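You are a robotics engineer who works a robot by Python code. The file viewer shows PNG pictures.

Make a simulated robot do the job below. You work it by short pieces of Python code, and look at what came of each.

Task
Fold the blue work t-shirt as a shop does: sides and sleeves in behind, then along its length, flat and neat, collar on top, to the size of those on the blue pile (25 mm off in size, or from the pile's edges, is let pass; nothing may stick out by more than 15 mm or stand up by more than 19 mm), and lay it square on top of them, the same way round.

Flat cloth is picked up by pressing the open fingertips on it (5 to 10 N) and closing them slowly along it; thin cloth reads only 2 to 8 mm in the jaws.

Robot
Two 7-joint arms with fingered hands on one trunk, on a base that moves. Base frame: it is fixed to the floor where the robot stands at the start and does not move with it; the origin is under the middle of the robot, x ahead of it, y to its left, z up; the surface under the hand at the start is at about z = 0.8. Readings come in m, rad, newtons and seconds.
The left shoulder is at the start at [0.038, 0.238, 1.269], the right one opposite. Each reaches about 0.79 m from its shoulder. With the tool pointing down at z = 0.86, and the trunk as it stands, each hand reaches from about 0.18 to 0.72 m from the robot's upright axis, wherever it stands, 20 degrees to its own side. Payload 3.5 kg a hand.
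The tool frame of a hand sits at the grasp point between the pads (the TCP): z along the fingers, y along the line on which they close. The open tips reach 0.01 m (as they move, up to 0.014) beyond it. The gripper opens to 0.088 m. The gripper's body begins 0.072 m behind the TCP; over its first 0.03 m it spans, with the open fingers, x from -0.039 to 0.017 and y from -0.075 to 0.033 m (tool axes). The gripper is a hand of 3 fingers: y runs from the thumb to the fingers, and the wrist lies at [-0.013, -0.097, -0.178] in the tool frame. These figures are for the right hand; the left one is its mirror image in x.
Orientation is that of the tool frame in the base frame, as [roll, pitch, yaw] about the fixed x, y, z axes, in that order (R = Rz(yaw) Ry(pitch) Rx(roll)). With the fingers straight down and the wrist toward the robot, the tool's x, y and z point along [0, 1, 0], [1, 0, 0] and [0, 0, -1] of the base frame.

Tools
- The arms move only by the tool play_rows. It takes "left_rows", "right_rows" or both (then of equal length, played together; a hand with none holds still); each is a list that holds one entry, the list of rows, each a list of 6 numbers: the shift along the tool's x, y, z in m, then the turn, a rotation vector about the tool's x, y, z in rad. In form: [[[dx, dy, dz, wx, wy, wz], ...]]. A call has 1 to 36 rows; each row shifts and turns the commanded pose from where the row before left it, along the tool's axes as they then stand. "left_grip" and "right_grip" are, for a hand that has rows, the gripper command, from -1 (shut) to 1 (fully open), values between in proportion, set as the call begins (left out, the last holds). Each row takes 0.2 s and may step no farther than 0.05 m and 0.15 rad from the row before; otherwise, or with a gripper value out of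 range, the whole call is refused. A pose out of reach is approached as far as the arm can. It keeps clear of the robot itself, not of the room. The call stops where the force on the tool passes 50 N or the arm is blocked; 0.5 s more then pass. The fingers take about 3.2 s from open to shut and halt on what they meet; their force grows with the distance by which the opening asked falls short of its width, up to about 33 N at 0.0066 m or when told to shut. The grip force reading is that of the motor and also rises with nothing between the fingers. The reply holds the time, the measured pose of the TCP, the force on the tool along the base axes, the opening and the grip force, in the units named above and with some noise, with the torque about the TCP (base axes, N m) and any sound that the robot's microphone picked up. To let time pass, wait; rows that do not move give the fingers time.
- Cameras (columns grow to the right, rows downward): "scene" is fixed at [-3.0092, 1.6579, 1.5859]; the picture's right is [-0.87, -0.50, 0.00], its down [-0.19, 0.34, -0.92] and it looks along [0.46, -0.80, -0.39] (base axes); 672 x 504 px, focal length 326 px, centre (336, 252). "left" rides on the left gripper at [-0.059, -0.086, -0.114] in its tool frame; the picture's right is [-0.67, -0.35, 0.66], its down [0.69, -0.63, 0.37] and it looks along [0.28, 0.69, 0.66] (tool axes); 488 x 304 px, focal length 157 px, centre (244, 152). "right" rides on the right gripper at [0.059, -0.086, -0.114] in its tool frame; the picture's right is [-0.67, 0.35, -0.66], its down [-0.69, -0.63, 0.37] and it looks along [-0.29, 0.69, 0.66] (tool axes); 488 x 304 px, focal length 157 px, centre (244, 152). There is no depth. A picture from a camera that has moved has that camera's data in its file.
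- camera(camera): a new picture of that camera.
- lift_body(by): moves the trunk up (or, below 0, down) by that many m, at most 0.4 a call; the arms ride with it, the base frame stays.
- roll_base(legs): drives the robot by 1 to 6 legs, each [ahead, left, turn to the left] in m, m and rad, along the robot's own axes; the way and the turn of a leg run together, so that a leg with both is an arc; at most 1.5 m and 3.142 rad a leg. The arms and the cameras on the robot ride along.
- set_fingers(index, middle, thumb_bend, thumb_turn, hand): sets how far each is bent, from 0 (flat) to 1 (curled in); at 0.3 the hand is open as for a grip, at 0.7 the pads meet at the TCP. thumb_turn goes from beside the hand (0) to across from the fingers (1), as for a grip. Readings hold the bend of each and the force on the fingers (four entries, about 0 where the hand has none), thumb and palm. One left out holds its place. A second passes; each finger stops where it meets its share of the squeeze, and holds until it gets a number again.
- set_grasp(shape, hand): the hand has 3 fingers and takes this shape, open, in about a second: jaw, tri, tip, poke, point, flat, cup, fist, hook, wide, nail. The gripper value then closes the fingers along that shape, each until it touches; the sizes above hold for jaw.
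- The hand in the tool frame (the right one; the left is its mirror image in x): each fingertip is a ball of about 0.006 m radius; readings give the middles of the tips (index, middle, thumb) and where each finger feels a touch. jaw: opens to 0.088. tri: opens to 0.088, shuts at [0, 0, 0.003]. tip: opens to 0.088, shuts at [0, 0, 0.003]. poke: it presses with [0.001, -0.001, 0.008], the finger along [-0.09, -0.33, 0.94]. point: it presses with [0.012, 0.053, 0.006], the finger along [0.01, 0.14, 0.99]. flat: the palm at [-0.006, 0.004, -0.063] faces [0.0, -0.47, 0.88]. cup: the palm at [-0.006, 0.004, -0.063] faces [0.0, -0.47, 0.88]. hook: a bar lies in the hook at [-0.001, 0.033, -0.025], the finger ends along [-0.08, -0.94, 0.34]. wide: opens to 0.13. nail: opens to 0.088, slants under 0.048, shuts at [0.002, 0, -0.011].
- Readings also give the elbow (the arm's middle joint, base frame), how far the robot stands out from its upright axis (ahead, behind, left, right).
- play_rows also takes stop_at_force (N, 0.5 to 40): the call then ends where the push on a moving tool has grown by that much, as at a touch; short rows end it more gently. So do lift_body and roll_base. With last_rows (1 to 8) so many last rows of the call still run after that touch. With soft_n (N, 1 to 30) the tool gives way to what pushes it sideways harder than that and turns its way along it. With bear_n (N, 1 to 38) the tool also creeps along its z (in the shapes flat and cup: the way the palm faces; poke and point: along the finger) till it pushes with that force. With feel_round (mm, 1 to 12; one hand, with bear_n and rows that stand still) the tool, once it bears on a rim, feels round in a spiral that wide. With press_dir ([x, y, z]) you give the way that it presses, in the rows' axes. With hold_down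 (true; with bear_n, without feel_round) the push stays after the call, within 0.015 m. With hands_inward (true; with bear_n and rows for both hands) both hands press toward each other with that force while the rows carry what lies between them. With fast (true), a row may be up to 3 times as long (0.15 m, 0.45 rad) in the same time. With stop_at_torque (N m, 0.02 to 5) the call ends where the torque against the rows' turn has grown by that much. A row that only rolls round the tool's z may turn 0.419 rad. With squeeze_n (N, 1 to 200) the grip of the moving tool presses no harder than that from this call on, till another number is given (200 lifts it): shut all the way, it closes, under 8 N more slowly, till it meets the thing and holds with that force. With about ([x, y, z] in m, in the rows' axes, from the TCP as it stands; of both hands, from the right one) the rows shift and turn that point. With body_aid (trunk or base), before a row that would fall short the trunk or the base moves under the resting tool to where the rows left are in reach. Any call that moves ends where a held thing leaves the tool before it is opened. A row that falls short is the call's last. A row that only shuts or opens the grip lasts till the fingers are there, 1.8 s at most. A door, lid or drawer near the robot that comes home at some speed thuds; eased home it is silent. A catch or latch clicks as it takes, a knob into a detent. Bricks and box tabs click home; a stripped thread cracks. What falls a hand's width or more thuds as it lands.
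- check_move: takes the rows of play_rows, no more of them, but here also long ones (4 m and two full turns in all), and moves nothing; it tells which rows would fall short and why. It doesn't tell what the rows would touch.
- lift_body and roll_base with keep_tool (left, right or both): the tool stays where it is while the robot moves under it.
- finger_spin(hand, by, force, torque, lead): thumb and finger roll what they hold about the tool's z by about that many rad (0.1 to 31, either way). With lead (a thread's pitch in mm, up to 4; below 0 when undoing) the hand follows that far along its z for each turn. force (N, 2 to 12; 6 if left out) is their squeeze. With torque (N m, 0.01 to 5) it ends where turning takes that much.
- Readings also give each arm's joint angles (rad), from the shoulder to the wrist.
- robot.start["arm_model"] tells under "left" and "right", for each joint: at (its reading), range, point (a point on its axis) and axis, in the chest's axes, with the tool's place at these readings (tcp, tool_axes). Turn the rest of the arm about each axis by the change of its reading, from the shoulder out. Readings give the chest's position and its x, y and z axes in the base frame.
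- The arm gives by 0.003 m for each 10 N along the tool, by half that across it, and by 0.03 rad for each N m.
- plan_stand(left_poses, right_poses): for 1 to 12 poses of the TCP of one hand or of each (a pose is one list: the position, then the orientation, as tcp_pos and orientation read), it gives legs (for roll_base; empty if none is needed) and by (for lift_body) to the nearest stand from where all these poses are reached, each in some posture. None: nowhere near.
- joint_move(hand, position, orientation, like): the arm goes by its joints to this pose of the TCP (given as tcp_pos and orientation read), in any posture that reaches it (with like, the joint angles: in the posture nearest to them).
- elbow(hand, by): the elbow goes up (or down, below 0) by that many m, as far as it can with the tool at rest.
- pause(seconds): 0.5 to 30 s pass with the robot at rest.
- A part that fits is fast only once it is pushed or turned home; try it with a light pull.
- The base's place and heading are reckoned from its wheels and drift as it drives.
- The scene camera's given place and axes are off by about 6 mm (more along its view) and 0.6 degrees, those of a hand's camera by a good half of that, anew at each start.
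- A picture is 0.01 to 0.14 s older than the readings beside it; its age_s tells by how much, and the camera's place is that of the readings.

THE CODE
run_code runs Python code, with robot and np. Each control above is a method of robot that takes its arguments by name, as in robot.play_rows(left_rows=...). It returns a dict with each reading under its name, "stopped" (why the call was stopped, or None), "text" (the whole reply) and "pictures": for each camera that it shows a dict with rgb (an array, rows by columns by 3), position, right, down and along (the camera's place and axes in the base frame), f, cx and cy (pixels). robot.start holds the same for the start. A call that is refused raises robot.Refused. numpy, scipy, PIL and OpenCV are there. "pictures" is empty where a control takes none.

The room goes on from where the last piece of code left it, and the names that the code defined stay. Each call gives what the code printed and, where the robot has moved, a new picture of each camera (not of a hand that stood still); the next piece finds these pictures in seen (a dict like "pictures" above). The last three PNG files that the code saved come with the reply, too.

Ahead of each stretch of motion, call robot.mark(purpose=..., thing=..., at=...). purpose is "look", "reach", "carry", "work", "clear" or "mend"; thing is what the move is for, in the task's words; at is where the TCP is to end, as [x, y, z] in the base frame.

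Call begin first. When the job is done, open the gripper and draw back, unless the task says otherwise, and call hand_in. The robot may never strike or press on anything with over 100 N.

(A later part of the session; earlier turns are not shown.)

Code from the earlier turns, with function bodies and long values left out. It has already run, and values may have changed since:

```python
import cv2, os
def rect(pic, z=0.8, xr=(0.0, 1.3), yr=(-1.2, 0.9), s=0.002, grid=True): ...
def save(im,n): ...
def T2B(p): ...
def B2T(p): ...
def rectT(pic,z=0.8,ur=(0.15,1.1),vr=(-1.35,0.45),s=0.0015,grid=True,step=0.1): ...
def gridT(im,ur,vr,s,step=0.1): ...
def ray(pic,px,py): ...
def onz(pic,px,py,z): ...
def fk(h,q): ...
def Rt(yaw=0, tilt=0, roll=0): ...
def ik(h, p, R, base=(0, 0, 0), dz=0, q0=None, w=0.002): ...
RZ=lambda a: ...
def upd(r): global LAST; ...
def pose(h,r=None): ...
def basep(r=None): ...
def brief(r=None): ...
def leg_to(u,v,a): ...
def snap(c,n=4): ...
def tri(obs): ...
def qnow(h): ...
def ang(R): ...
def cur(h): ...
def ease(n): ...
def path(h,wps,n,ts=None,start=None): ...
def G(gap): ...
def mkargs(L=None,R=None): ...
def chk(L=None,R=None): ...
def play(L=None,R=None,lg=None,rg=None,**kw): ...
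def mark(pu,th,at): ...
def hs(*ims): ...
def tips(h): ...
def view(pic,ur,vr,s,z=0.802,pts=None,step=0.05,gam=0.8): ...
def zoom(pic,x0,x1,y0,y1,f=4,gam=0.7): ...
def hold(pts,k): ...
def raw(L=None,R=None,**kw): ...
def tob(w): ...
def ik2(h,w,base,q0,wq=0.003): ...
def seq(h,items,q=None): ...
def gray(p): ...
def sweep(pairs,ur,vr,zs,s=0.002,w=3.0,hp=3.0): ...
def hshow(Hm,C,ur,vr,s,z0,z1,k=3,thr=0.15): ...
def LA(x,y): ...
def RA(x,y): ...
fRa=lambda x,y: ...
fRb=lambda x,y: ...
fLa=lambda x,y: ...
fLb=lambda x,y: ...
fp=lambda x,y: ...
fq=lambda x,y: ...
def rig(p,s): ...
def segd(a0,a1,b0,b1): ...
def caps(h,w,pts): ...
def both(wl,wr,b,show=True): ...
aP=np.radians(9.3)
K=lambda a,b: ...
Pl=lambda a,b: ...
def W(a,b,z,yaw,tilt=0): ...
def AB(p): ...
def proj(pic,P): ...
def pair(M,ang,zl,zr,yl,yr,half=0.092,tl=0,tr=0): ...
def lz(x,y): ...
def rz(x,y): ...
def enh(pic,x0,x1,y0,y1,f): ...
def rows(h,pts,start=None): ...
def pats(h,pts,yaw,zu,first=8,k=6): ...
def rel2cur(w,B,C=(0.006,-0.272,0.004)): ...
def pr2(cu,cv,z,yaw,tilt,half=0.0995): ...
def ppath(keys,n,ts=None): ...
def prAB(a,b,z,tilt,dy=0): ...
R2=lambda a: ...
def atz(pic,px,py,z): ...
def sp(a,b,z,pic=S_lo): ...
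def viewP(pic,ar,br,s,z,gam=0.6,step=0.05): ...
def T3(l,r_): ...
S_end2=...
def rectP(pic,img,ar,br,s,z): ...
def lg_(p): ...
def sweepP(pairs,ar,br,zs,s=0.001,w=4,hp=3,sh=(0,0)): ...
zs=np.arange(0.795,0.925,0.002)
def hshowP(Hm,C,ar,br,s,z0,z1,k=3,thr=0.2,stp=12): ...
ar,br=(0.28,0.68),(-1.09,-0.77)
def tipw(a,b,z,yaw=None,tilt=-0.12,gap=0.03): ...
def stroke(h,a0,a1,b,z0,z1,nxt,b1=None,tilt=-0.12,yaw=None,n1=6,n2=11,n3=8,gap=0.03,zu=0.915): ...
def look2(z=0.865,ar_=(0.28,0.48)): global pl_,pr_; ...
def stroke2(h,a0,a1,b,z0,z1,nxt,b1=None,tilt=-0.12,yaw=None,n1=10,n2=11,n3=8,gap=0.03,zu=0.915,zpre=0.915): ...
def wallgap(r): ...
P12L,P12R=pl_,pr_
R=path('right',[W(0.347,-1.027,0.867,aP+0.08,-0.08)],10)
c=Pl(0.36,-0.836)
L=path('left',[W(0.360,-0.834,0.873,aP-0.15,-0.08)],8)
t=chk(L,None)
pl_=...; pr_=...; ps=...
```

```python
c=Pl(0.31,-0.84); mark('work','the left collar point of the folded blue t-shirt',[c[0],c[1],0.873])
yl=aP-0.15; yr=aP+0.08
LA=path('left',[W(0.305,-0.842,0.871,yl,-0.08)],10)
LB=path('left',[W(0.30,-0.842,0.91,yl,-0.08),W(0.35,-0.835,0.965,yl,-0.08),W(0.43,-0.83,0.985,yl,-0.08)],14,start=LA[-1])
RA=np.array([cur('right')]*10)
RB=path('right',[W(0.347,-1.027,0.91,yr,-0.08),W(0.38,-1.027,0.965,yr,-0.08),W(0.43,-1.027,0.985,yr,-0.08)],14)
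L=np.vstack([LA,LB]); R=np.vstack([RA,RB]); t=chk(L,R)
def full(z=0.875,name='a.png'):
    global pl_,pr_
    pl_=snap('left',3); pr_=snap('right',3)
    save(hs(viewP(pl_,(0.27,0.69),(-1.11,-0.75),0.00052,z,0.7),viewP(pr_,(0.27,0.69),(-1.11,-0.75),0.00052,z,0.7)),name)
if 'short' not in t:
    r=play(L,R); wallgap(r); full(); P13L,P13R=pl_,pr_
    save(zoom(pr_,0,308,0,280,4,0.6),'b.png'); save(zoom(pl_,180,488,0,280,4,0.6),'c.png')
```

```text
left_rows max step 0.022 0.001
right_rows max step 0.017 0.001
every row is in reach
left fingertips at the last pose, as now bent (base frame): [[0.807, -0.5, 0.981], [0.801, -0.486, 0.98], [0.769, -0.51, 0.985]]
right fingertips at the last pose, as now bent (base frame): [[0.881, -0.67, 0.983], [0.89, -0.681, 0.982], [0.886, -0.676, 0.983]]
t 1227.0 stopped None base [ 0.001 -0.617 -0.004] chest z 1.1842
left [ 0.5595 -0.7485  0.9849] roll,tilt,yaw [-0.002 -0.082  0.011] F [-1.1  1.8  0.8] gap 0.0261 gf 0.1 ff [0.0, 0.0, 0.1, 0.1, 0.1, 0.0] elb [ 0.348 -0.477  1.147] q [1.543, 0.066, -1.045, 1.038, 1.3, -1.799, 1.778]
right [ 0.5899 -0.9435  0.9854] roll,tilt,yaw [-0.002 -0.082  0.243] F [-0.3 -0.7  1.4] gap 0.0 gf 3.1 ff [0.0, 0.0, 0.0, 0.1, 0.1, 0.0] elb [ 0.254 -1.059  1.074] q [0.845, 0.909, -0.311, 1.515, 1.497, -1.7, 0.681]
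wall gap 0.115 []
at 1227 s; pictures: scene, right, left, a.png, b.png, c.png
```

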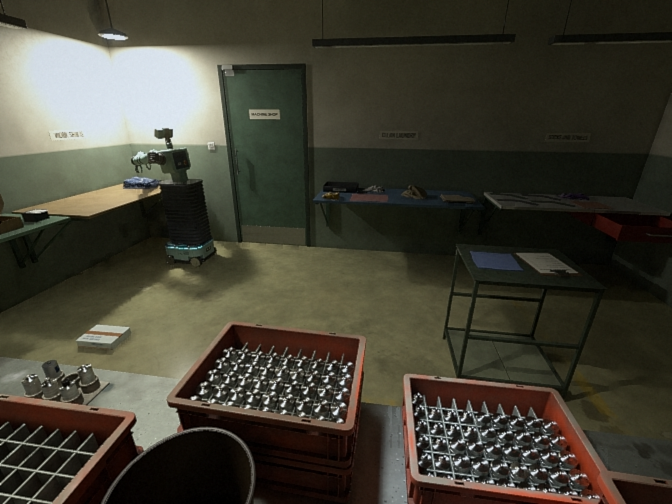

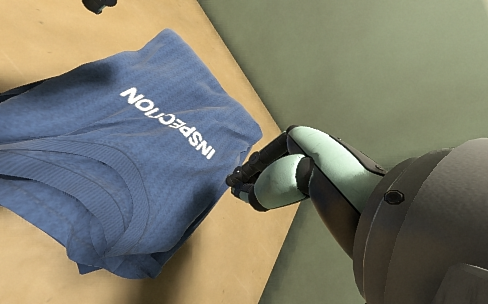

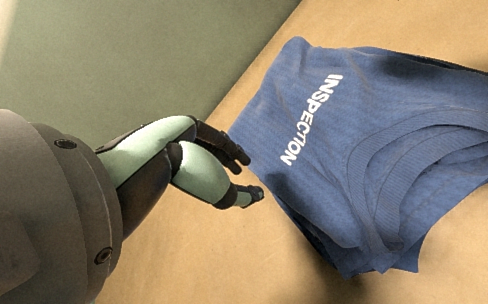

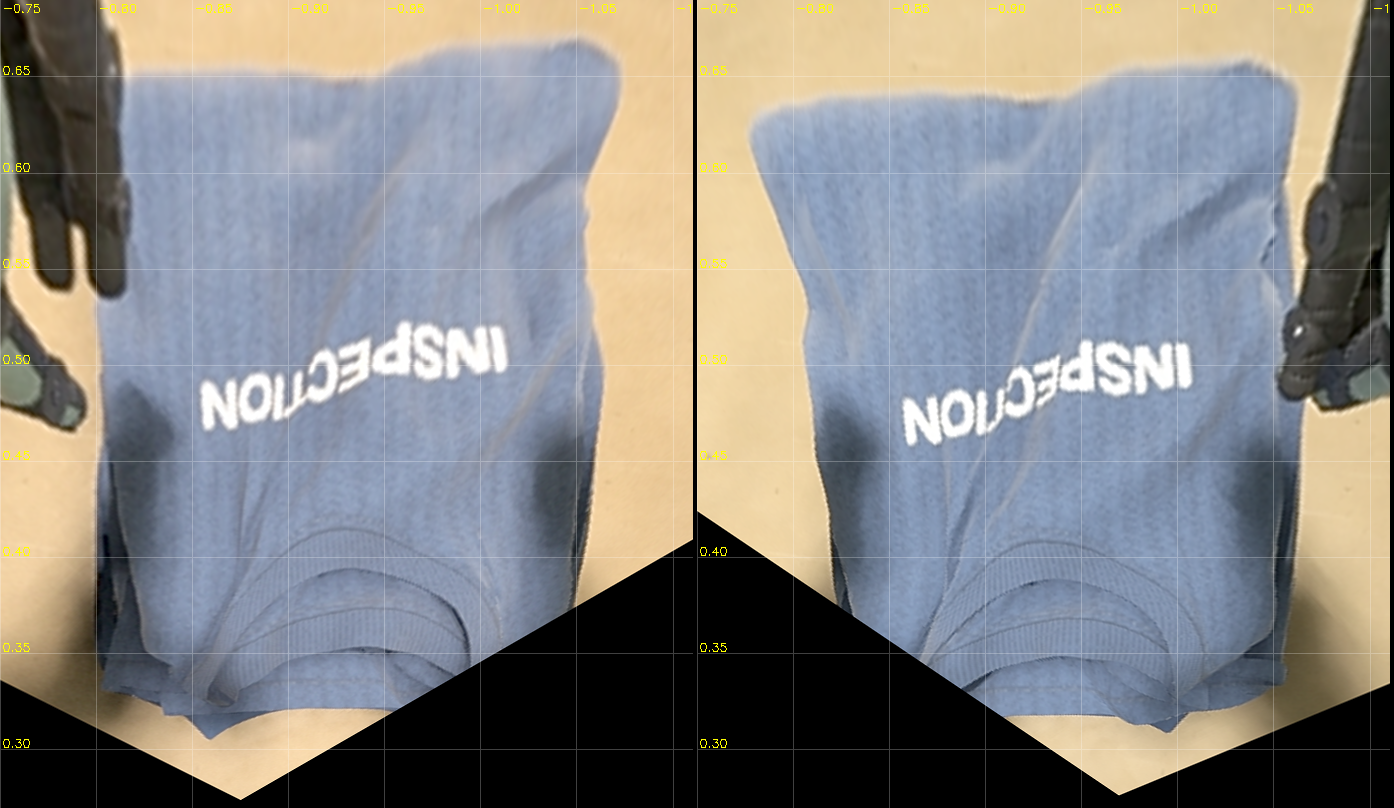

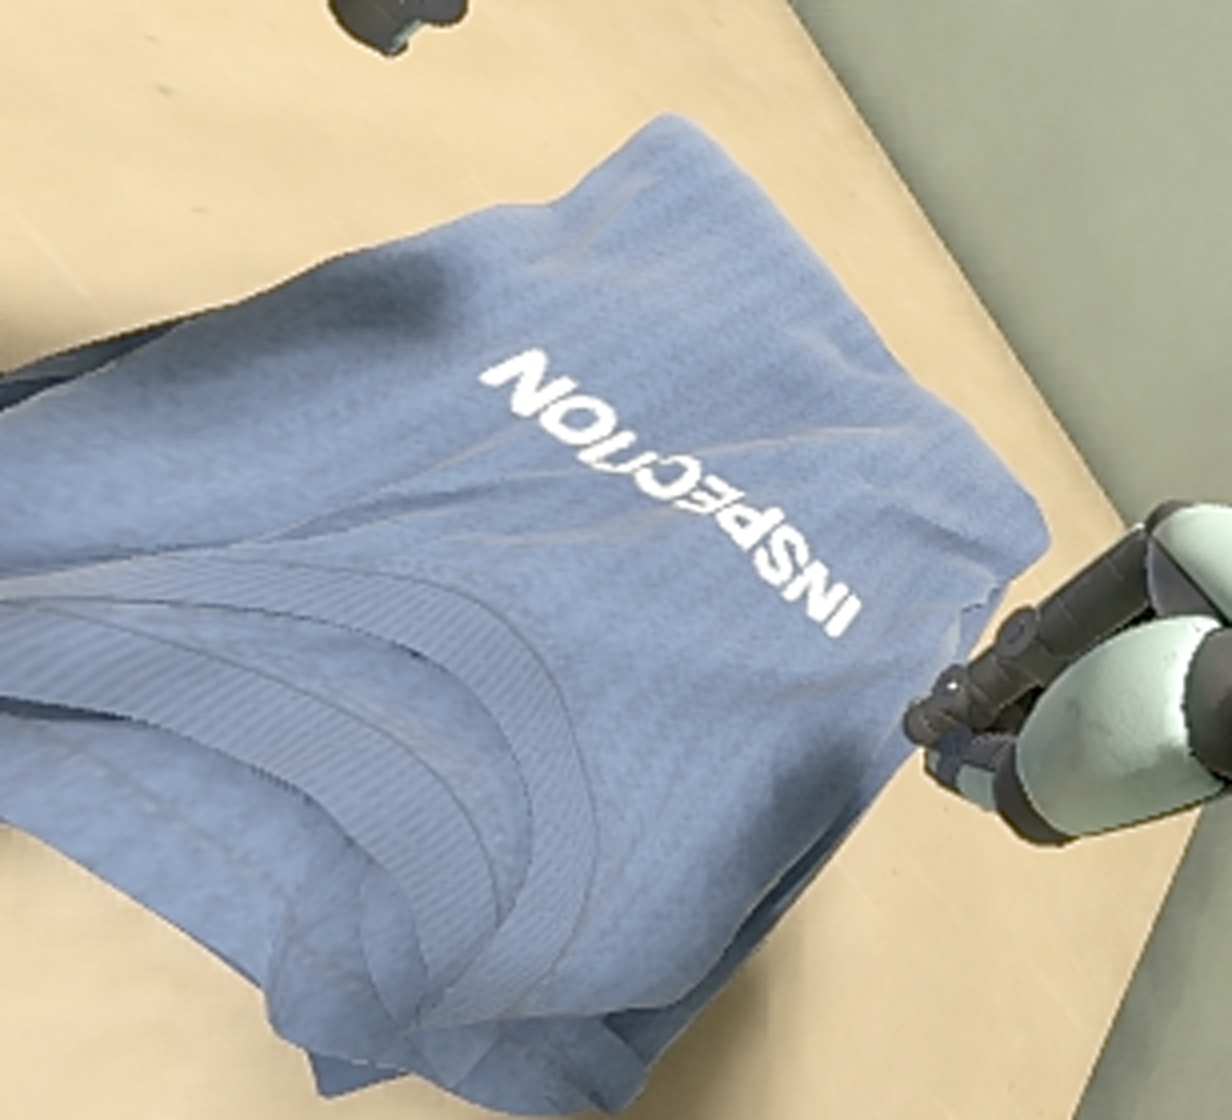

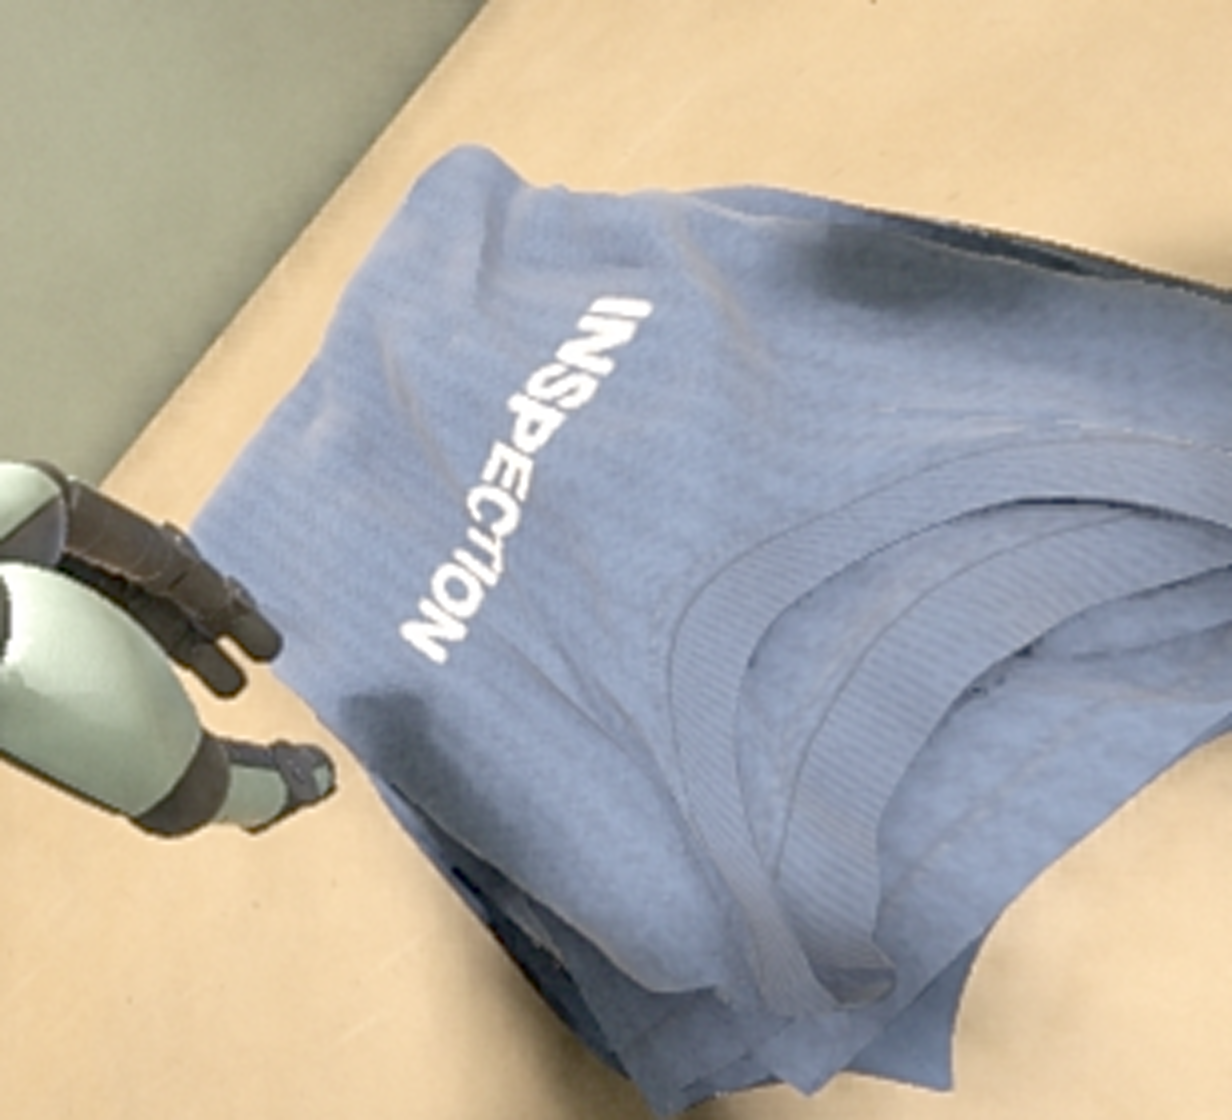

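```python
c=Pl(0.49,-0.93); mark('reach','the humps on the folded blue t-shirt',[c[0],c[1],0.985])
L=path('left',[W(0.485,-0.80,0.98,yl,0.0)],9); R=path('right',[W(0.485,-0.995,0.98,yr,0.0)],9); t=chk(L,R)
if 'short' not in t:
    r=play(L,R,lg=0.04,rg=0.04); wallgap(r); full(); P14L,P14R=pl_,pr_
    ar=(0.29,0.68)
    Hm,C=sweepP([(P13L,P14L),(P13R,P14R)],ar,br,zs); save(hshowP(Hm,C,ar,br,0.001,0.83,0.92),'b.png')
    ps=snap('scene',10); save(zoom(ps,110,170,170,192,16,0.8),'c.png')
```

```text
left_rows max step 0.009 0.012
right_rows max step 0.01 0.012
every row is in reach
left fingertips at the last pose, as now bent (base frame): [[0.839, -0.448, 0.977], [0.834, -0.434, 0.977], [0.801, -0.458, 0.978]]
right fingertips at the last pose, as now bent (base frame): [[0.914, -0.614, 0.977], [0.925, -0.627, 0.977], [0.917, -0.623, 0.98]]
t 1229.0 stopped None base [ 0.001 -0.617 -0.004] chest z 1.1842
left [ 0.6073 -0.7118  0.9802] roll,tilt,yaw [ 0.002 -0.004  0.011] F [-0.7  0.3  0.1] gap 0.0391 gf 0.1 ff [0.1, 0.1, 0.0, 0.0, 0.0, 0.1] elb [ 0.353 -0.456  1.145] q [1.518, 0.134, -1.058, 0.995, 1.185, -1.646, 1.642]
right [ 0.6397 -0.904   0.9796] roll,tilt,yaw [ 0.003 -0.     0.244] F [-1.6 -2.3  1.3] gap 0.0406 gf 0.0 ff [0.0, 0.0, 0.0, 0.1, 0.0, 0.0] elb [ 0.285 -1.02   1.07 ] q [0.944, 0.771, -0.354, 1.36, 1.335, -1.559, 0.604]
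wall gap 0.155 []
at 1229 s; pictures: scene, right, left, a.png, b.png, c.png
```

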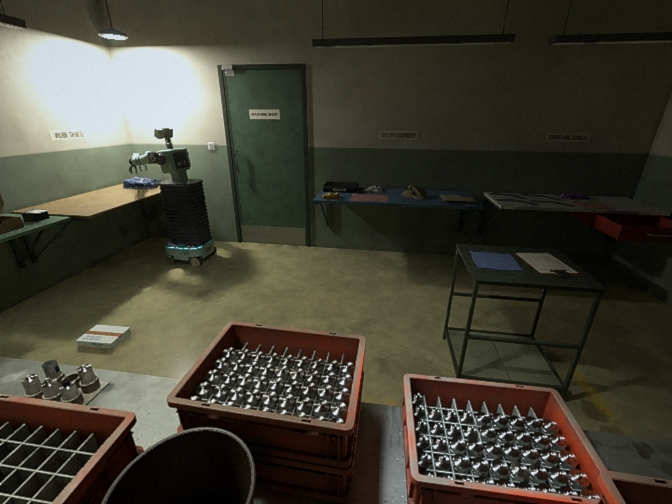

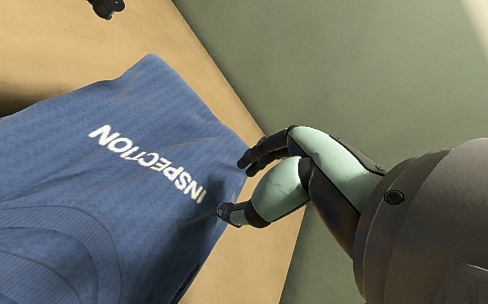

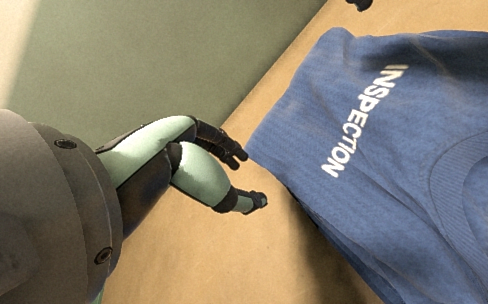

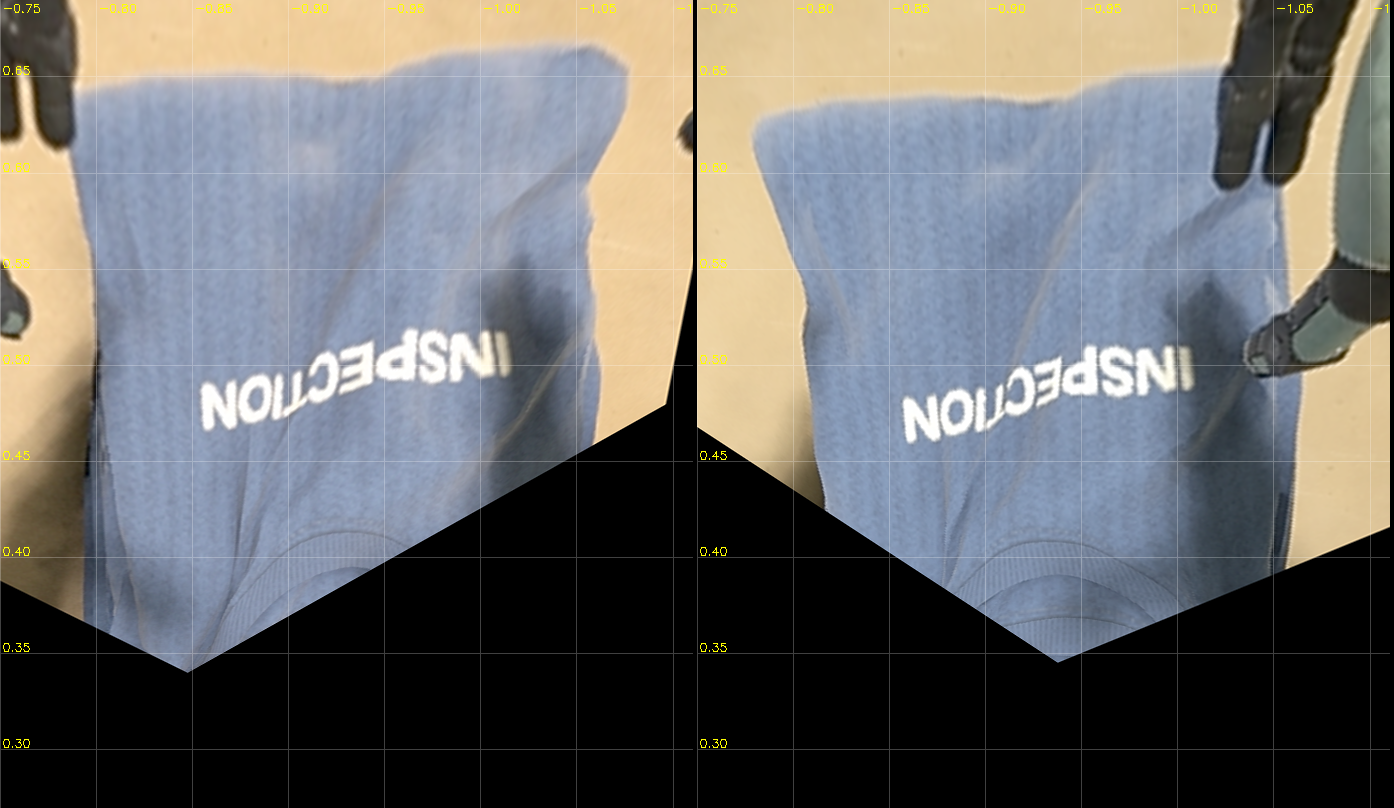

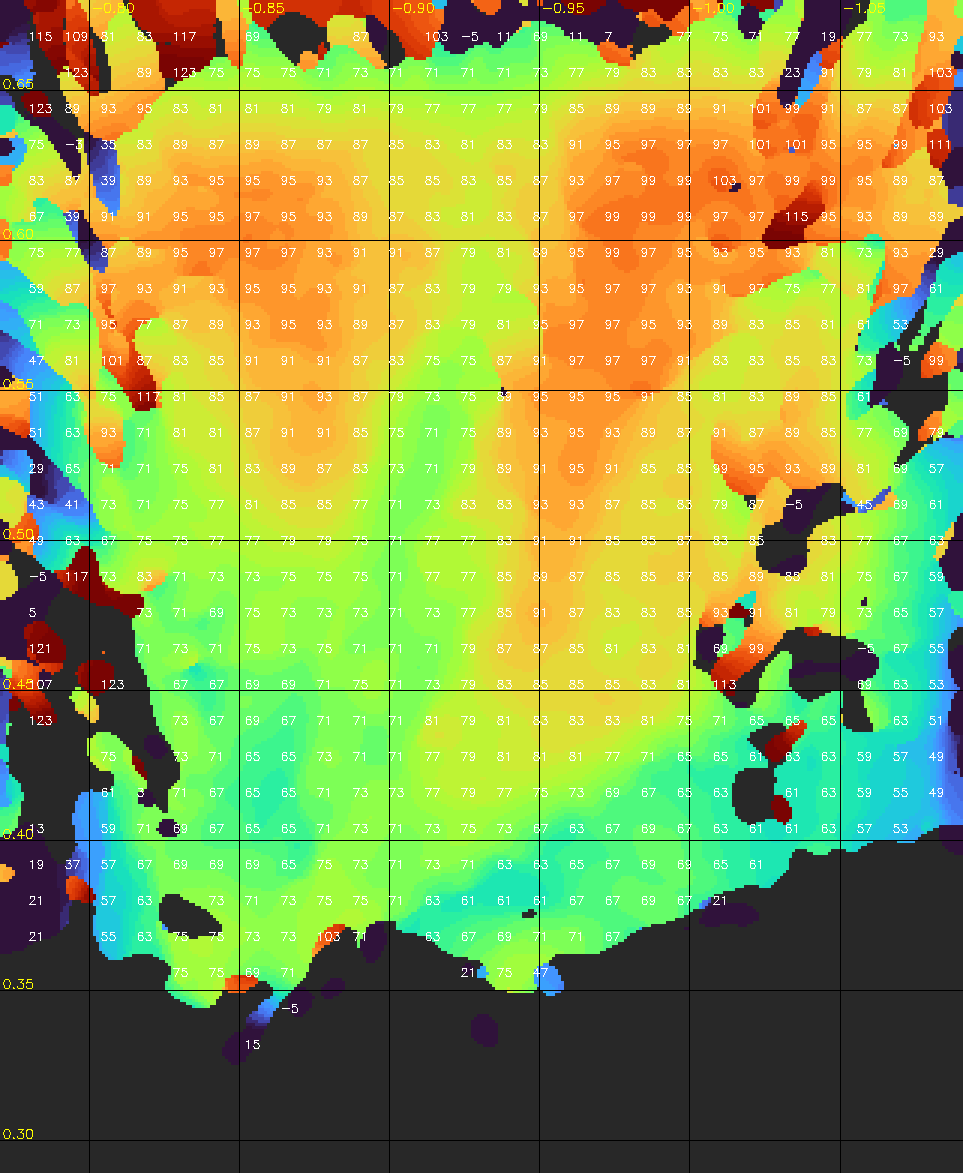

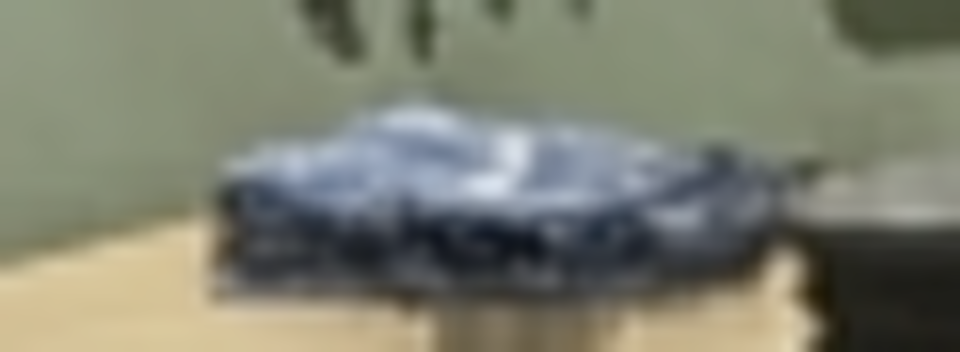

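```python
c=Pl(0.55,-0.99); mark('reach','the far fold of the folded blue t-shirt',[c[0],c[1],0.93])
r=upd(robot.set_grasp(shape='flat',hand='right')); brief()
print([l for l in r['text'].split('\n') if l.startswith('right_fingertips') or l.startswith('right_bend')])
tipsF=np.array(r['right_fingertips']); print(tipsF)
pr_=snap('right',2); pl_=snap('left',2); save(hs(zoom(pl_,0,488,0,304,1.4,0.6),zoom(pr_,0,488,0,304,1.4,0.6)),'a.png')
```

```text
t 1229.9 stopped None base [ 0.001 -0.617 -0.004] chest z 1.1842
left [ 0.6072 -0.7117  0.9801] roll,tilt,yaw [ 0.002 -0.004  0.011] F [-0.7  0.3  0.1] gap 0.0391 gf 0.1 ff [0.0, 0.1, 0.0, 0.0, 0.1, 0.0] elb [ 0.353 -0.456  1.145] q [1.518, 0.134, -1.058, 0.995, 1.185, -1.648, 1.642]
right [ 0.6395 -0.9041  0.9796] roll,tilt,yaw [0.003 0.002 0.244] F [-1.6 -2.2  1.4] gap 0.0806 gf 0.0 ff [0.0, 0.0, 0.1, 0.0, 0.1, 0.0] elb [ 0.284 -1.021  1.07 ] q [0.942, 0.773, -0.354, 1.361, 1.333, -1.559, 0.604]
['right_bend: [0.02, 0.02, 0.33, 0.13]', 'right_fingertips: [[0.0093, 0.0795, -0.0193], [-0.0087, 0.0872, -0.0138], [0.0391, 0.0446, -0.0378]]']
[[ 0.0093  0.0795 -0.0193]
 [-0.0087  0.0872 -0.0138]
 [ 0.0391  0.0446 -0.0378]]
at 1230 s; pictures: scene, right, a.png
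```

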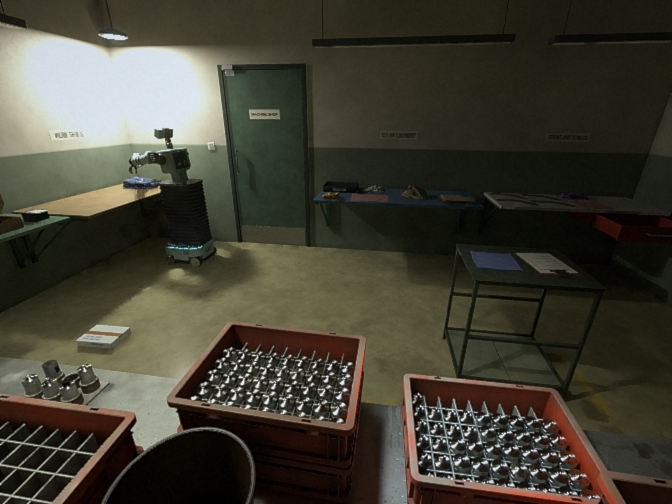

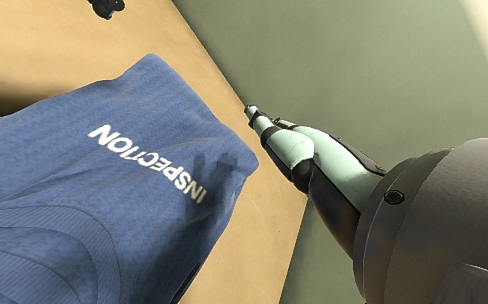

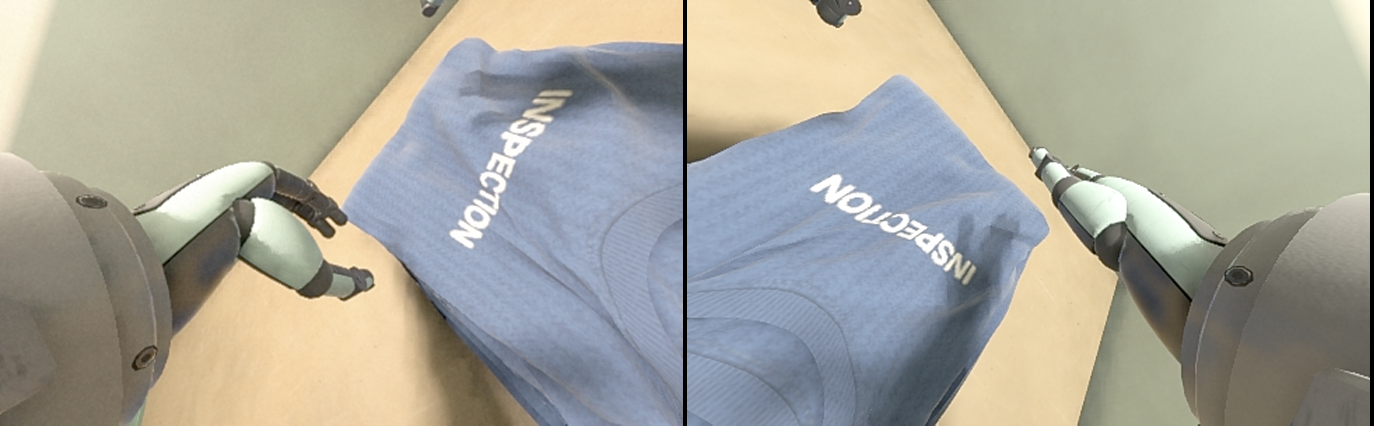

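```python
def flatw(a,b,z,yaw=None,tilt=0.2,h='right'):
    yaw=aP if yaw is None else yaw
    off=Rt(yaw,tilt,0)@np.array([0,0.0835,-0.0165]); c=Pl(a,b)
    return [c[0]-off[0],c[1]-off[1],z+0.008-off[2],yaw,tilt,0]
R=path('right',[flatw(0.622,-0.995,0.96,yaw=0.1),flatw(0.622,-0.995,0.905,yaw=0.1)],12)
L=path('left',[W(0.46,-0.70,0.99,-0.25,-0.05)],12)
print(R[-1].round(3)); both(L[-1],R[-1],basep()); t=chk(L,R)
if 'short' not in t:
    c=Pl(0.54,-0.995); mark('work','the far fold of the folded blue t-shirt',[c[0],c[1],0.83])
    r=play(L,R); wallgap(r)
    R=path('right',[flatw(0.622,-0.995,0.835,yaw=0.1)],14); t=chk(None,R)
    if 'short' not in t:
        r=play(None,R,stop_at_force=6); wallgap(r)
        print('tip z',cur('right')[2]-flatw(0.622,-0.995,0,yaw=0.1)[2])
        pr_=snap('right',2); pl_=snap('left',2); save(hs(zoom(pl_,0,488,0,304,1.5,0.6),zoom(pr_,0,488,0,304,1.5,0.6)),'a.png')
        ps=snap('scene',10); save(zoom(ps,110,170,165,192,16,0.8),'c.png')
```

```text
[ 0.696 -0.889  0.88   0.1    0.2    0.   ]
[ 0.57 -0.62  0.99 -0.25 -0.05  0.  ] [ 0.7  -0.89  0.88  0.1   0.2   0.  ] [ 0.00096545 -0.61729109 -0.00428316] err 0 0 clear 173 elbow q 1.51 1.08
left_rows max step 0.012 0.03
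right_rows max step 0.014 0.048
every row is in reach
left fingertips at the last pose, as now bent (base frame): [[0.774, -0.377, 0.985], [0.773, -0.363, 0.985], [0.722, -0.378, 0.989]]
right fingertips at the last pose, as now bent (base frame): [[1.028, -0.545, 0.916], [1.044, -0.557, 0.912], [0.982, -0.536, 0.927]]
t 1232.9 stopped None base [ 0.001 -0.617 -0.004] chest z 1.1841
left [ 0.5665 -0.616   0.9896] roll,tilt,yaw [ 0.003 -0.041 -0.246] F [-0.1 -1.4 -2. ] gap 0.0391 gf 0.0 ff [0.0, 0.1, 0.1, 0.1, 0.1, 0.1] elb [ 0.354 -0.326  1.13 ] q [1.353, 0.531, -1.007, 1.552, 1.339, -1.679, 1.475]
right [ 0.6971 -0.889   0.8805] roll,tilt,yaw [0.002 0.203 0.096] F [-0.4 -2.   3.5] gap 0.0 gf 0.0 ff [0.0, 0.0, 0.1, 0.1, 0.1, 0.0] elb [ 0.284 -0.979  1.026] q [0.88, 0.588, -0.419, 1.101, 0.857, -0.995, 0.532]
wall gap 0.205 []
right_rows max step 0.007 0.001
every row is in reach
right fingertips at the last pose, as now bent (base frame): [[1.028, -0.544, 0.844], [1.045, -0.557, 0.844], [0.985, -0.539, 0.859]]
t 1236.7 stopped stopped in row 14 (right hand): the force on the tool changed by as much as was asked; the commanded pose now lies on the row's line, as far along as the tool got base [ 0.001 -0.617 -0.004] chest z 1.1841
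left [ 0.5663 -0.6161  0.9896] roll,tilt,yaw [ 0.003 -0.041 -0.246] F [-0.2 -1.3 -2. ] gap 0.0391 gf 0.0 ff [0.1, 0.0, 0.0, 0.0, 0.1, 0.0] elb [ 0.354 -0.327  1.13 ] q [1.353, 0.529, -1.007, 1.548, 1.339, -1.677, 1.473]
right [ 0.697  -0.8884  0.8158] roll,tilt,yaw [-0.005  0.208  0.1  ] F [ 1.7 -0.   5. ] gap 0.0806 gf 0.1 ff [0.0, 0.1, 0.1, 0.1, 0.1, 0.1] elb [ 0.283 -0.959  1.012] q [0.862, 0.517, -0.457, 0.916, 0.778, -0.771, 0.422]
wall gap 0.225 ["stopped in row 14 (right hand): the force on the tool changed by as much as was asked; the commanded pose now lies on the row's line, as far along as the tool got"]
tip z 0.8405599876557681
at 1237 s; pictures: scene, right, left, a.png, c.png
```

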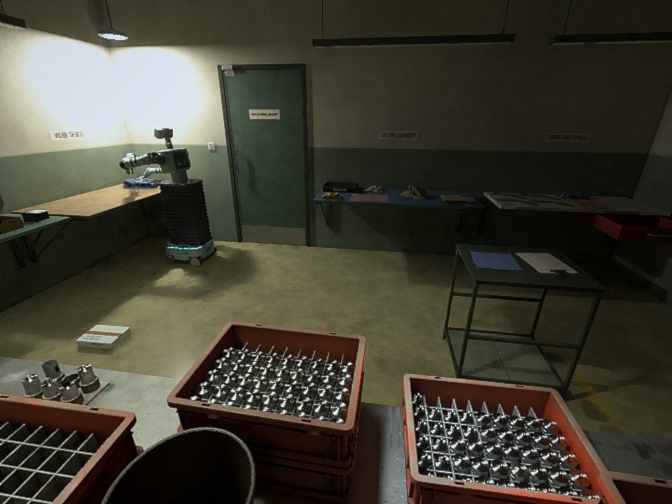

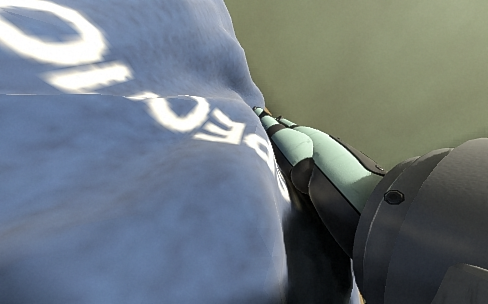

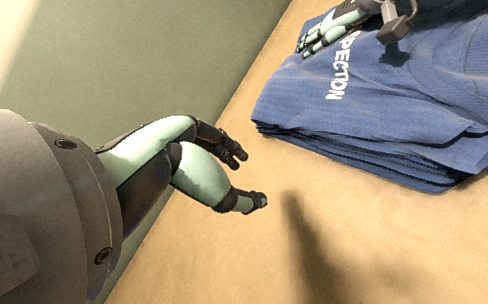

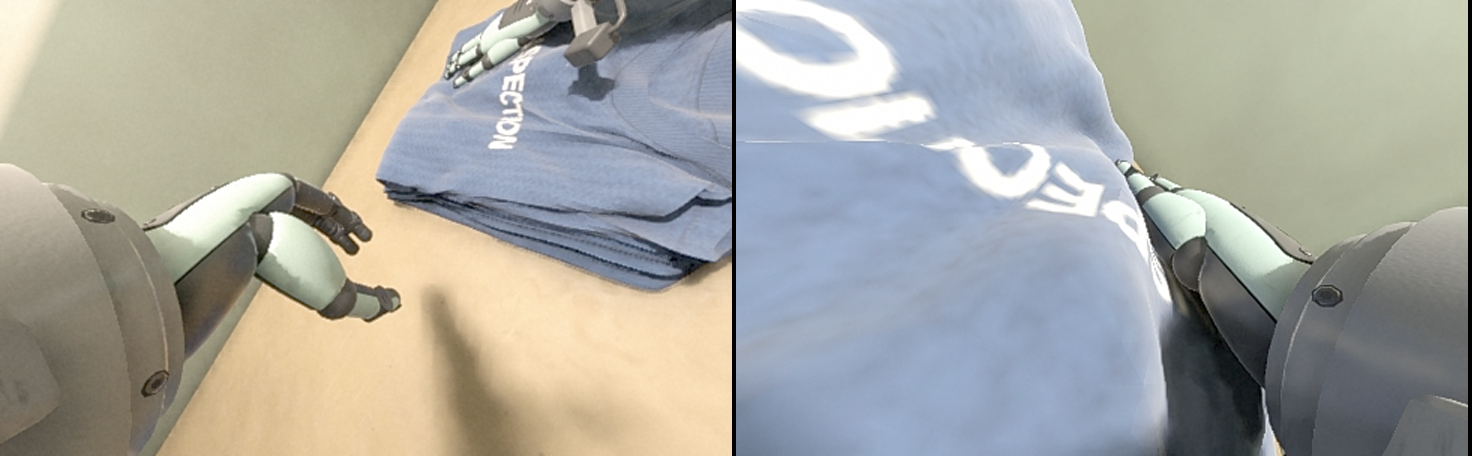

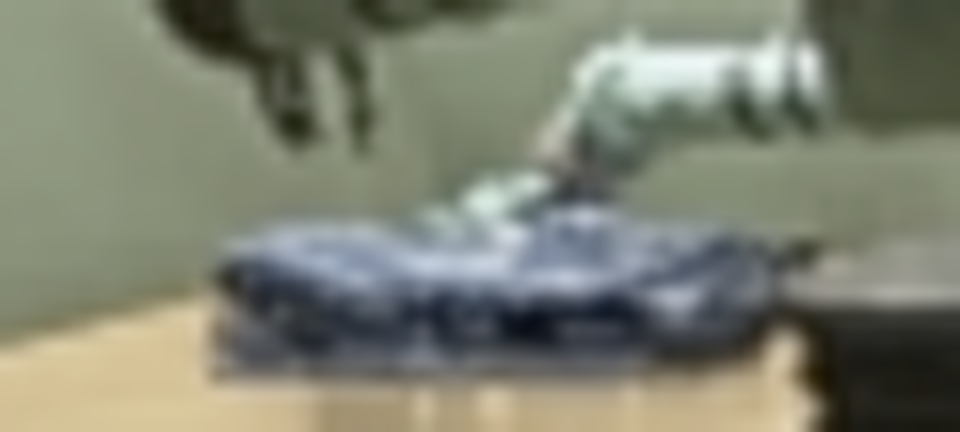

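```python
R=path('right',[flatw(0.622,-0.995,0.91,yaw=0.1),flatw(0.62,-0.93,0.95,yaw=0.1),flatw(0.618,-0.86,0.935,yaw=0.1)],14); t=chk(None,R)
both(cur('left'),R[-1],basep())
if 'short' not in t:
    r=play(None,R); wallgap(r)
    pr_=snap('right',2); pl_=snap('left',2); save(hs(zoom(pl_,200,488,0,220,2.5,0.6),zoom(pr_,0,388,0,304,2,0.6)),'a.png')
    ps2=snap('scene',10); save(zoom(ps2,110,170,165,192,16,0.8),'c.png')
```

```text
right_rows max step 0.026 0.002
every row is in reach
right fingertips at the last pose, as now bent (base frame): [[0.958, -0.43, 0.946], [0.975, -0.443, 0.943], [0.915, -0.424, 0.957]]
[ 0.57 -0.62  0.99 -0.25 -0.04  0.  ] [ 0.67 -0.76  0.91  0.1   0.2   0.  ] [ 0.00096545 -0.61729109 -0.00428316] err 0 0 clear 39 elbow q 1.53 1.30
t 1241.2 stopped None base [ 0.001 -0.617 -0.004] chest z 1.1841
left [ 0.5665 -0.6159  0.9896] roll,tilt,yaw [ 0.003 -0.041 -0.246] F [-0.  -1.3 -2.1] gap 0.0391 gf 0.0 ff [0.0, 0.1, 0.0, 0.1, 0.1, 0.0] elb [ 0.353 -0.327  1.13 ] q [1.353, 0.531, -1.007, 1.55, 1.339, -1.679, 1.475]
right [ 0.6708 -0.7583  0.9103] roll,tilt,yaw [0.002 0.191 0.098] F [ 1.1 -1.1  2.8] gap 0.0 gf 0.0 ff [0.0, 0.0, 0.0, 0.0, 0.0, 0.1] elb [ 0.296 -0.923  1.011] q [0.915, 0.401, -0.466, 1.309, 0.681, -1.307, 0.897]
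wall gap 0.255 []
at 1241 s; pictures: scene, right, a.png, c.png
```

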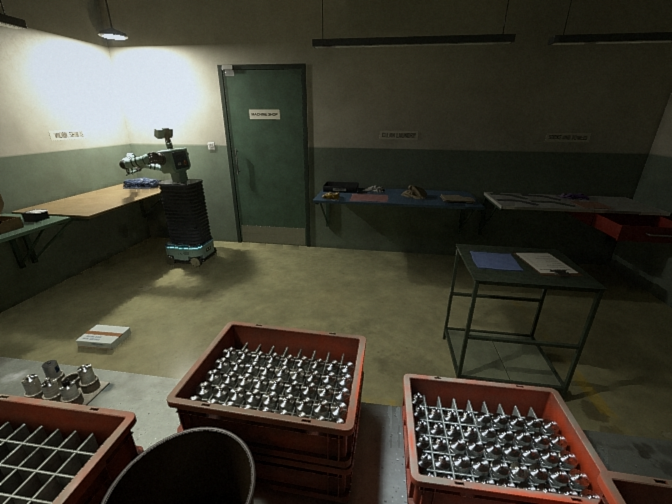

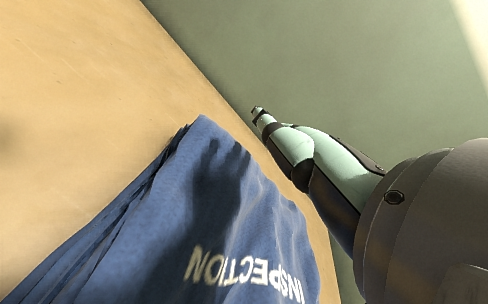

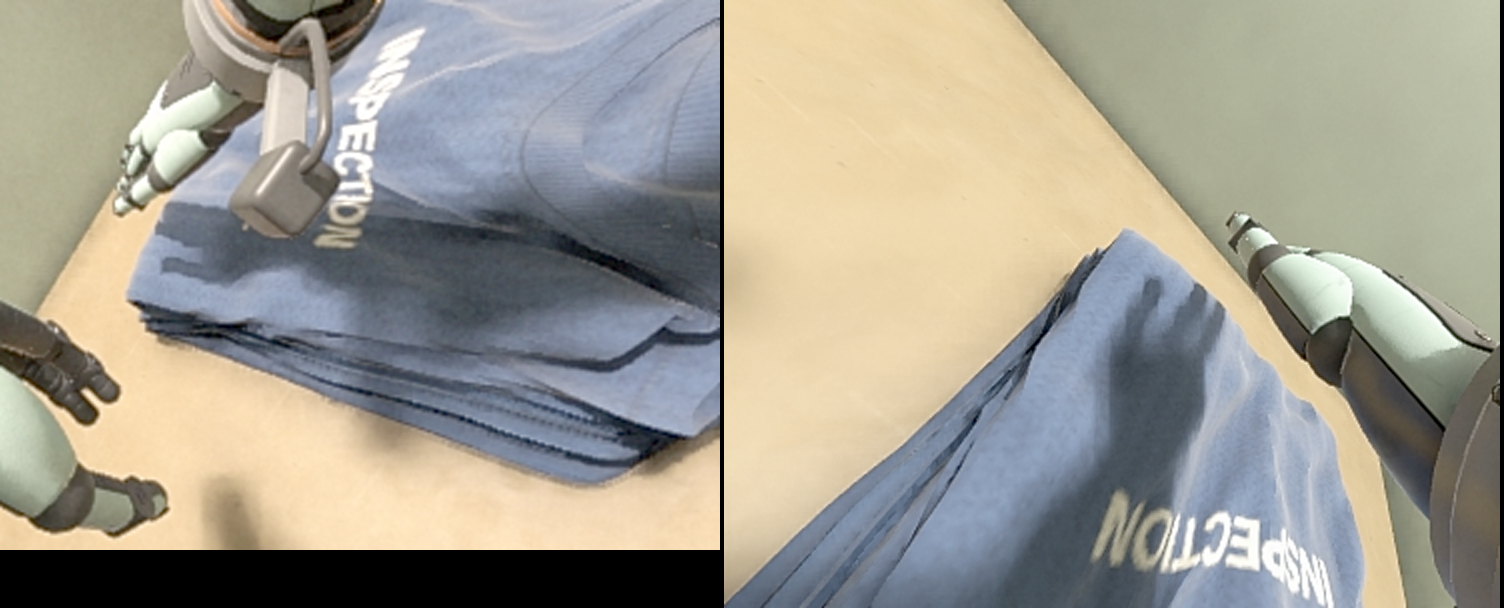

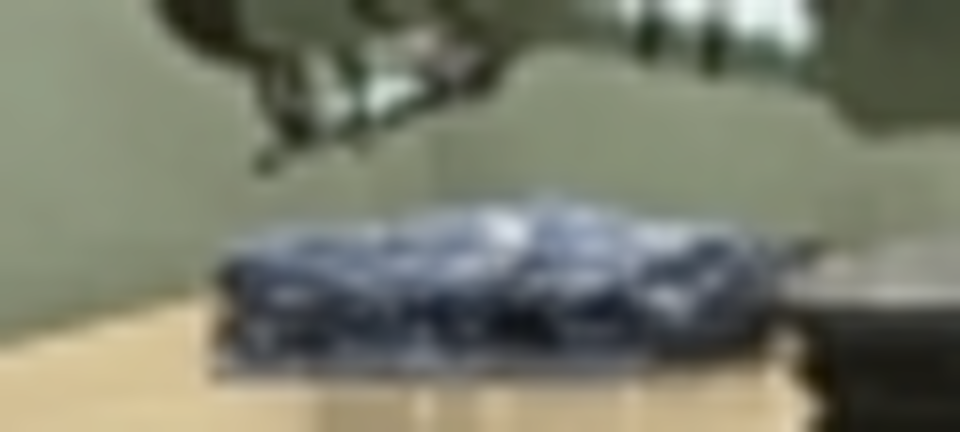

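```python
def presses(pts,yaw=0.1,tilt=0.2,zu=0.91,first=7,k=10,hold=2,end=None):
    out=[];st=None
    for i,(a,b,z) in enumerate(pts):
        f=lambda a_,b_,z_:flatw(a_,b_,z_,yaw,tilt)
        if i==0: seg=path('right',[f(a,b,zu),f(a,b,z)],first)
        else:
            pa,pb,pz=pts[i-1]
            seg=path('right',[f(pa,pb+0.04*(b-pb),zu-0.015),f((pa+a)/2,(pb+b)/2,zu),f(a,b-0.04*(b-pb),zu-0.015),f(a,b,z)],k,start=st)
        out+=list(seg)+[seg[-1]]*hold; st=seg[-1]
    if end is not None:
        pa,pb,pz=pts[-1]; out+=list(path('right',[f(pa,pb,zu-0.01),f(*end)],6,start=st))
    return np.array(out)
R=presses([(0.615,-0.822,0.843),(0.618,-0.865,0.842)],first=11,end=(0.62,-0.91,0.92))
L=path('left',[W(0.44,-0.62,1.0,-0.3,-0.05)],8); L=np.vstack([L]+[L[-1:]]*(len(R)-8))
print(len(R),min(both(l,r_,basep(),show=False)[2] for l,r_ in zip(L[::3],R[::3]))); t=chk(L,R)
if 'short' not in t:
    c=Pl(0.54,-0.865); mark('work','the far fold of the folded blue t-shirt',[c[0],c[1],0.818])
    r=play(L,R); wallgap(r)
    R=presses([(0.62,-0.912,0.842),(0.622,-0.957,0.842),(0.62,-1.035,0.843)],first=4,k=10,hold=2,end=(0.56,-1.02,0.925)); print(len(R)); t=chk(None,R)
    if 'short' not in t:
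        c=Pl(0.54,-1.035); mark('work','the far fold of the folded blue t-shirt',[c[0],c[1],0.818])
        r=play(None,R); wallgap(r)
    pr_=snap('right',2); pl_=snap('left',2); save(hs(zoom(pl_,200,488,0,220,2.5,0.6),zoom(pr_,0,388,0,304,2,0.6)),'a.png')
    ps2=snap('scene',10); save(zoom(ps2,110,170,165,192,16,0.8),'c.png')
```

```text
31 0.03969687978339325
left_rows max step 0.014 0.009
right_rows max step 0.023 0.003
every row is in reach
left fingertips at the last pose, as now bent (base frame): [[0.718, -0.321, 0.996], [0.717, -0.306, 0.996], [0.665, -0.319, 0.999]]
right fingertips at the last pose, as now bent (base frame): [[0.983, -0.471, 0.927], [1.001, -0.484, 0.928], [0.941, -0.465, 0.943]]
t 1247.8 stopped None base [ 0.001 -0.617 -0.004] chest z 1.1839
left [ 0.534  -0.5406  1.0001] roll,tilt,yaw [ 0.002 -0.054 -0.297] F [-1.4 -0.4 -0.6] gap 0.0391 gf 0.0 ff [0.0, 0.1, 0.0, 0.1, 0.1, 0.1] elb [ 0.327 -0.249  1.134] q [1.255, 0.787, -0.946, 1.826, 1.44, -1.686, 1.428]
right [ 0.6814 -0.8063  0.8949] roll,tilt,yaw [-0.003  0.203  0.109] F [-1.   0.7  1. ] gap 0.0806 gf 0.1 ff [0.0, 0.0, 0.0, 0.1, 0.0, 0.1] elb [ 0.29  -0.952  1.016] q [0.894, 0.499, -0.48, 1.255, 0.735, -1.161, 0.785]
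wall gap 0.225 []
36
right_rows max step 0.029 0.009
every row is in reach
right fingertips at the last pose, as now bent (base frame): [[0.986, -0.596, 0.936], [1.003, -0.609, 0.933], [0.943, -0.59, 0.948]]
t 1255.5 stopped None base [ 0.001 -0.617 -0.004] chest z 1.1838
left [ 0.534  -0.5409  1.    ] roll,tilt,yaw [ 0.002 -0.054 -0.297] F [-0.7  0.1 -0.8] gap 0.0391 gf 0.1 ff [0.1, 0.0, 0.0, 0.0, 0.1, 0.0] elb [ 0.327 -0.249  1.133] q [1.255, 0.785, -0.946, 1.822, 1.44, -1.684, 1.426]
right [ 0.6384 -0.9231  0.8999] roll,tilt,yaw [0.003 0.203 0.096] F [ 1.4 -0.9  1.1] gap 0.0 gf 0.0 ff [0.0, 0.0, 0.0, 0.0, 0.1, 0.0] elb [ 0.235 -1.036  1.018] q [0.696, 0.764, -0.375, 1.456, 0.942, -1.124, 0.661]
wall gap 0.145 []
at 1255 s; pictures: scene, right, left, a.png, c.png
```

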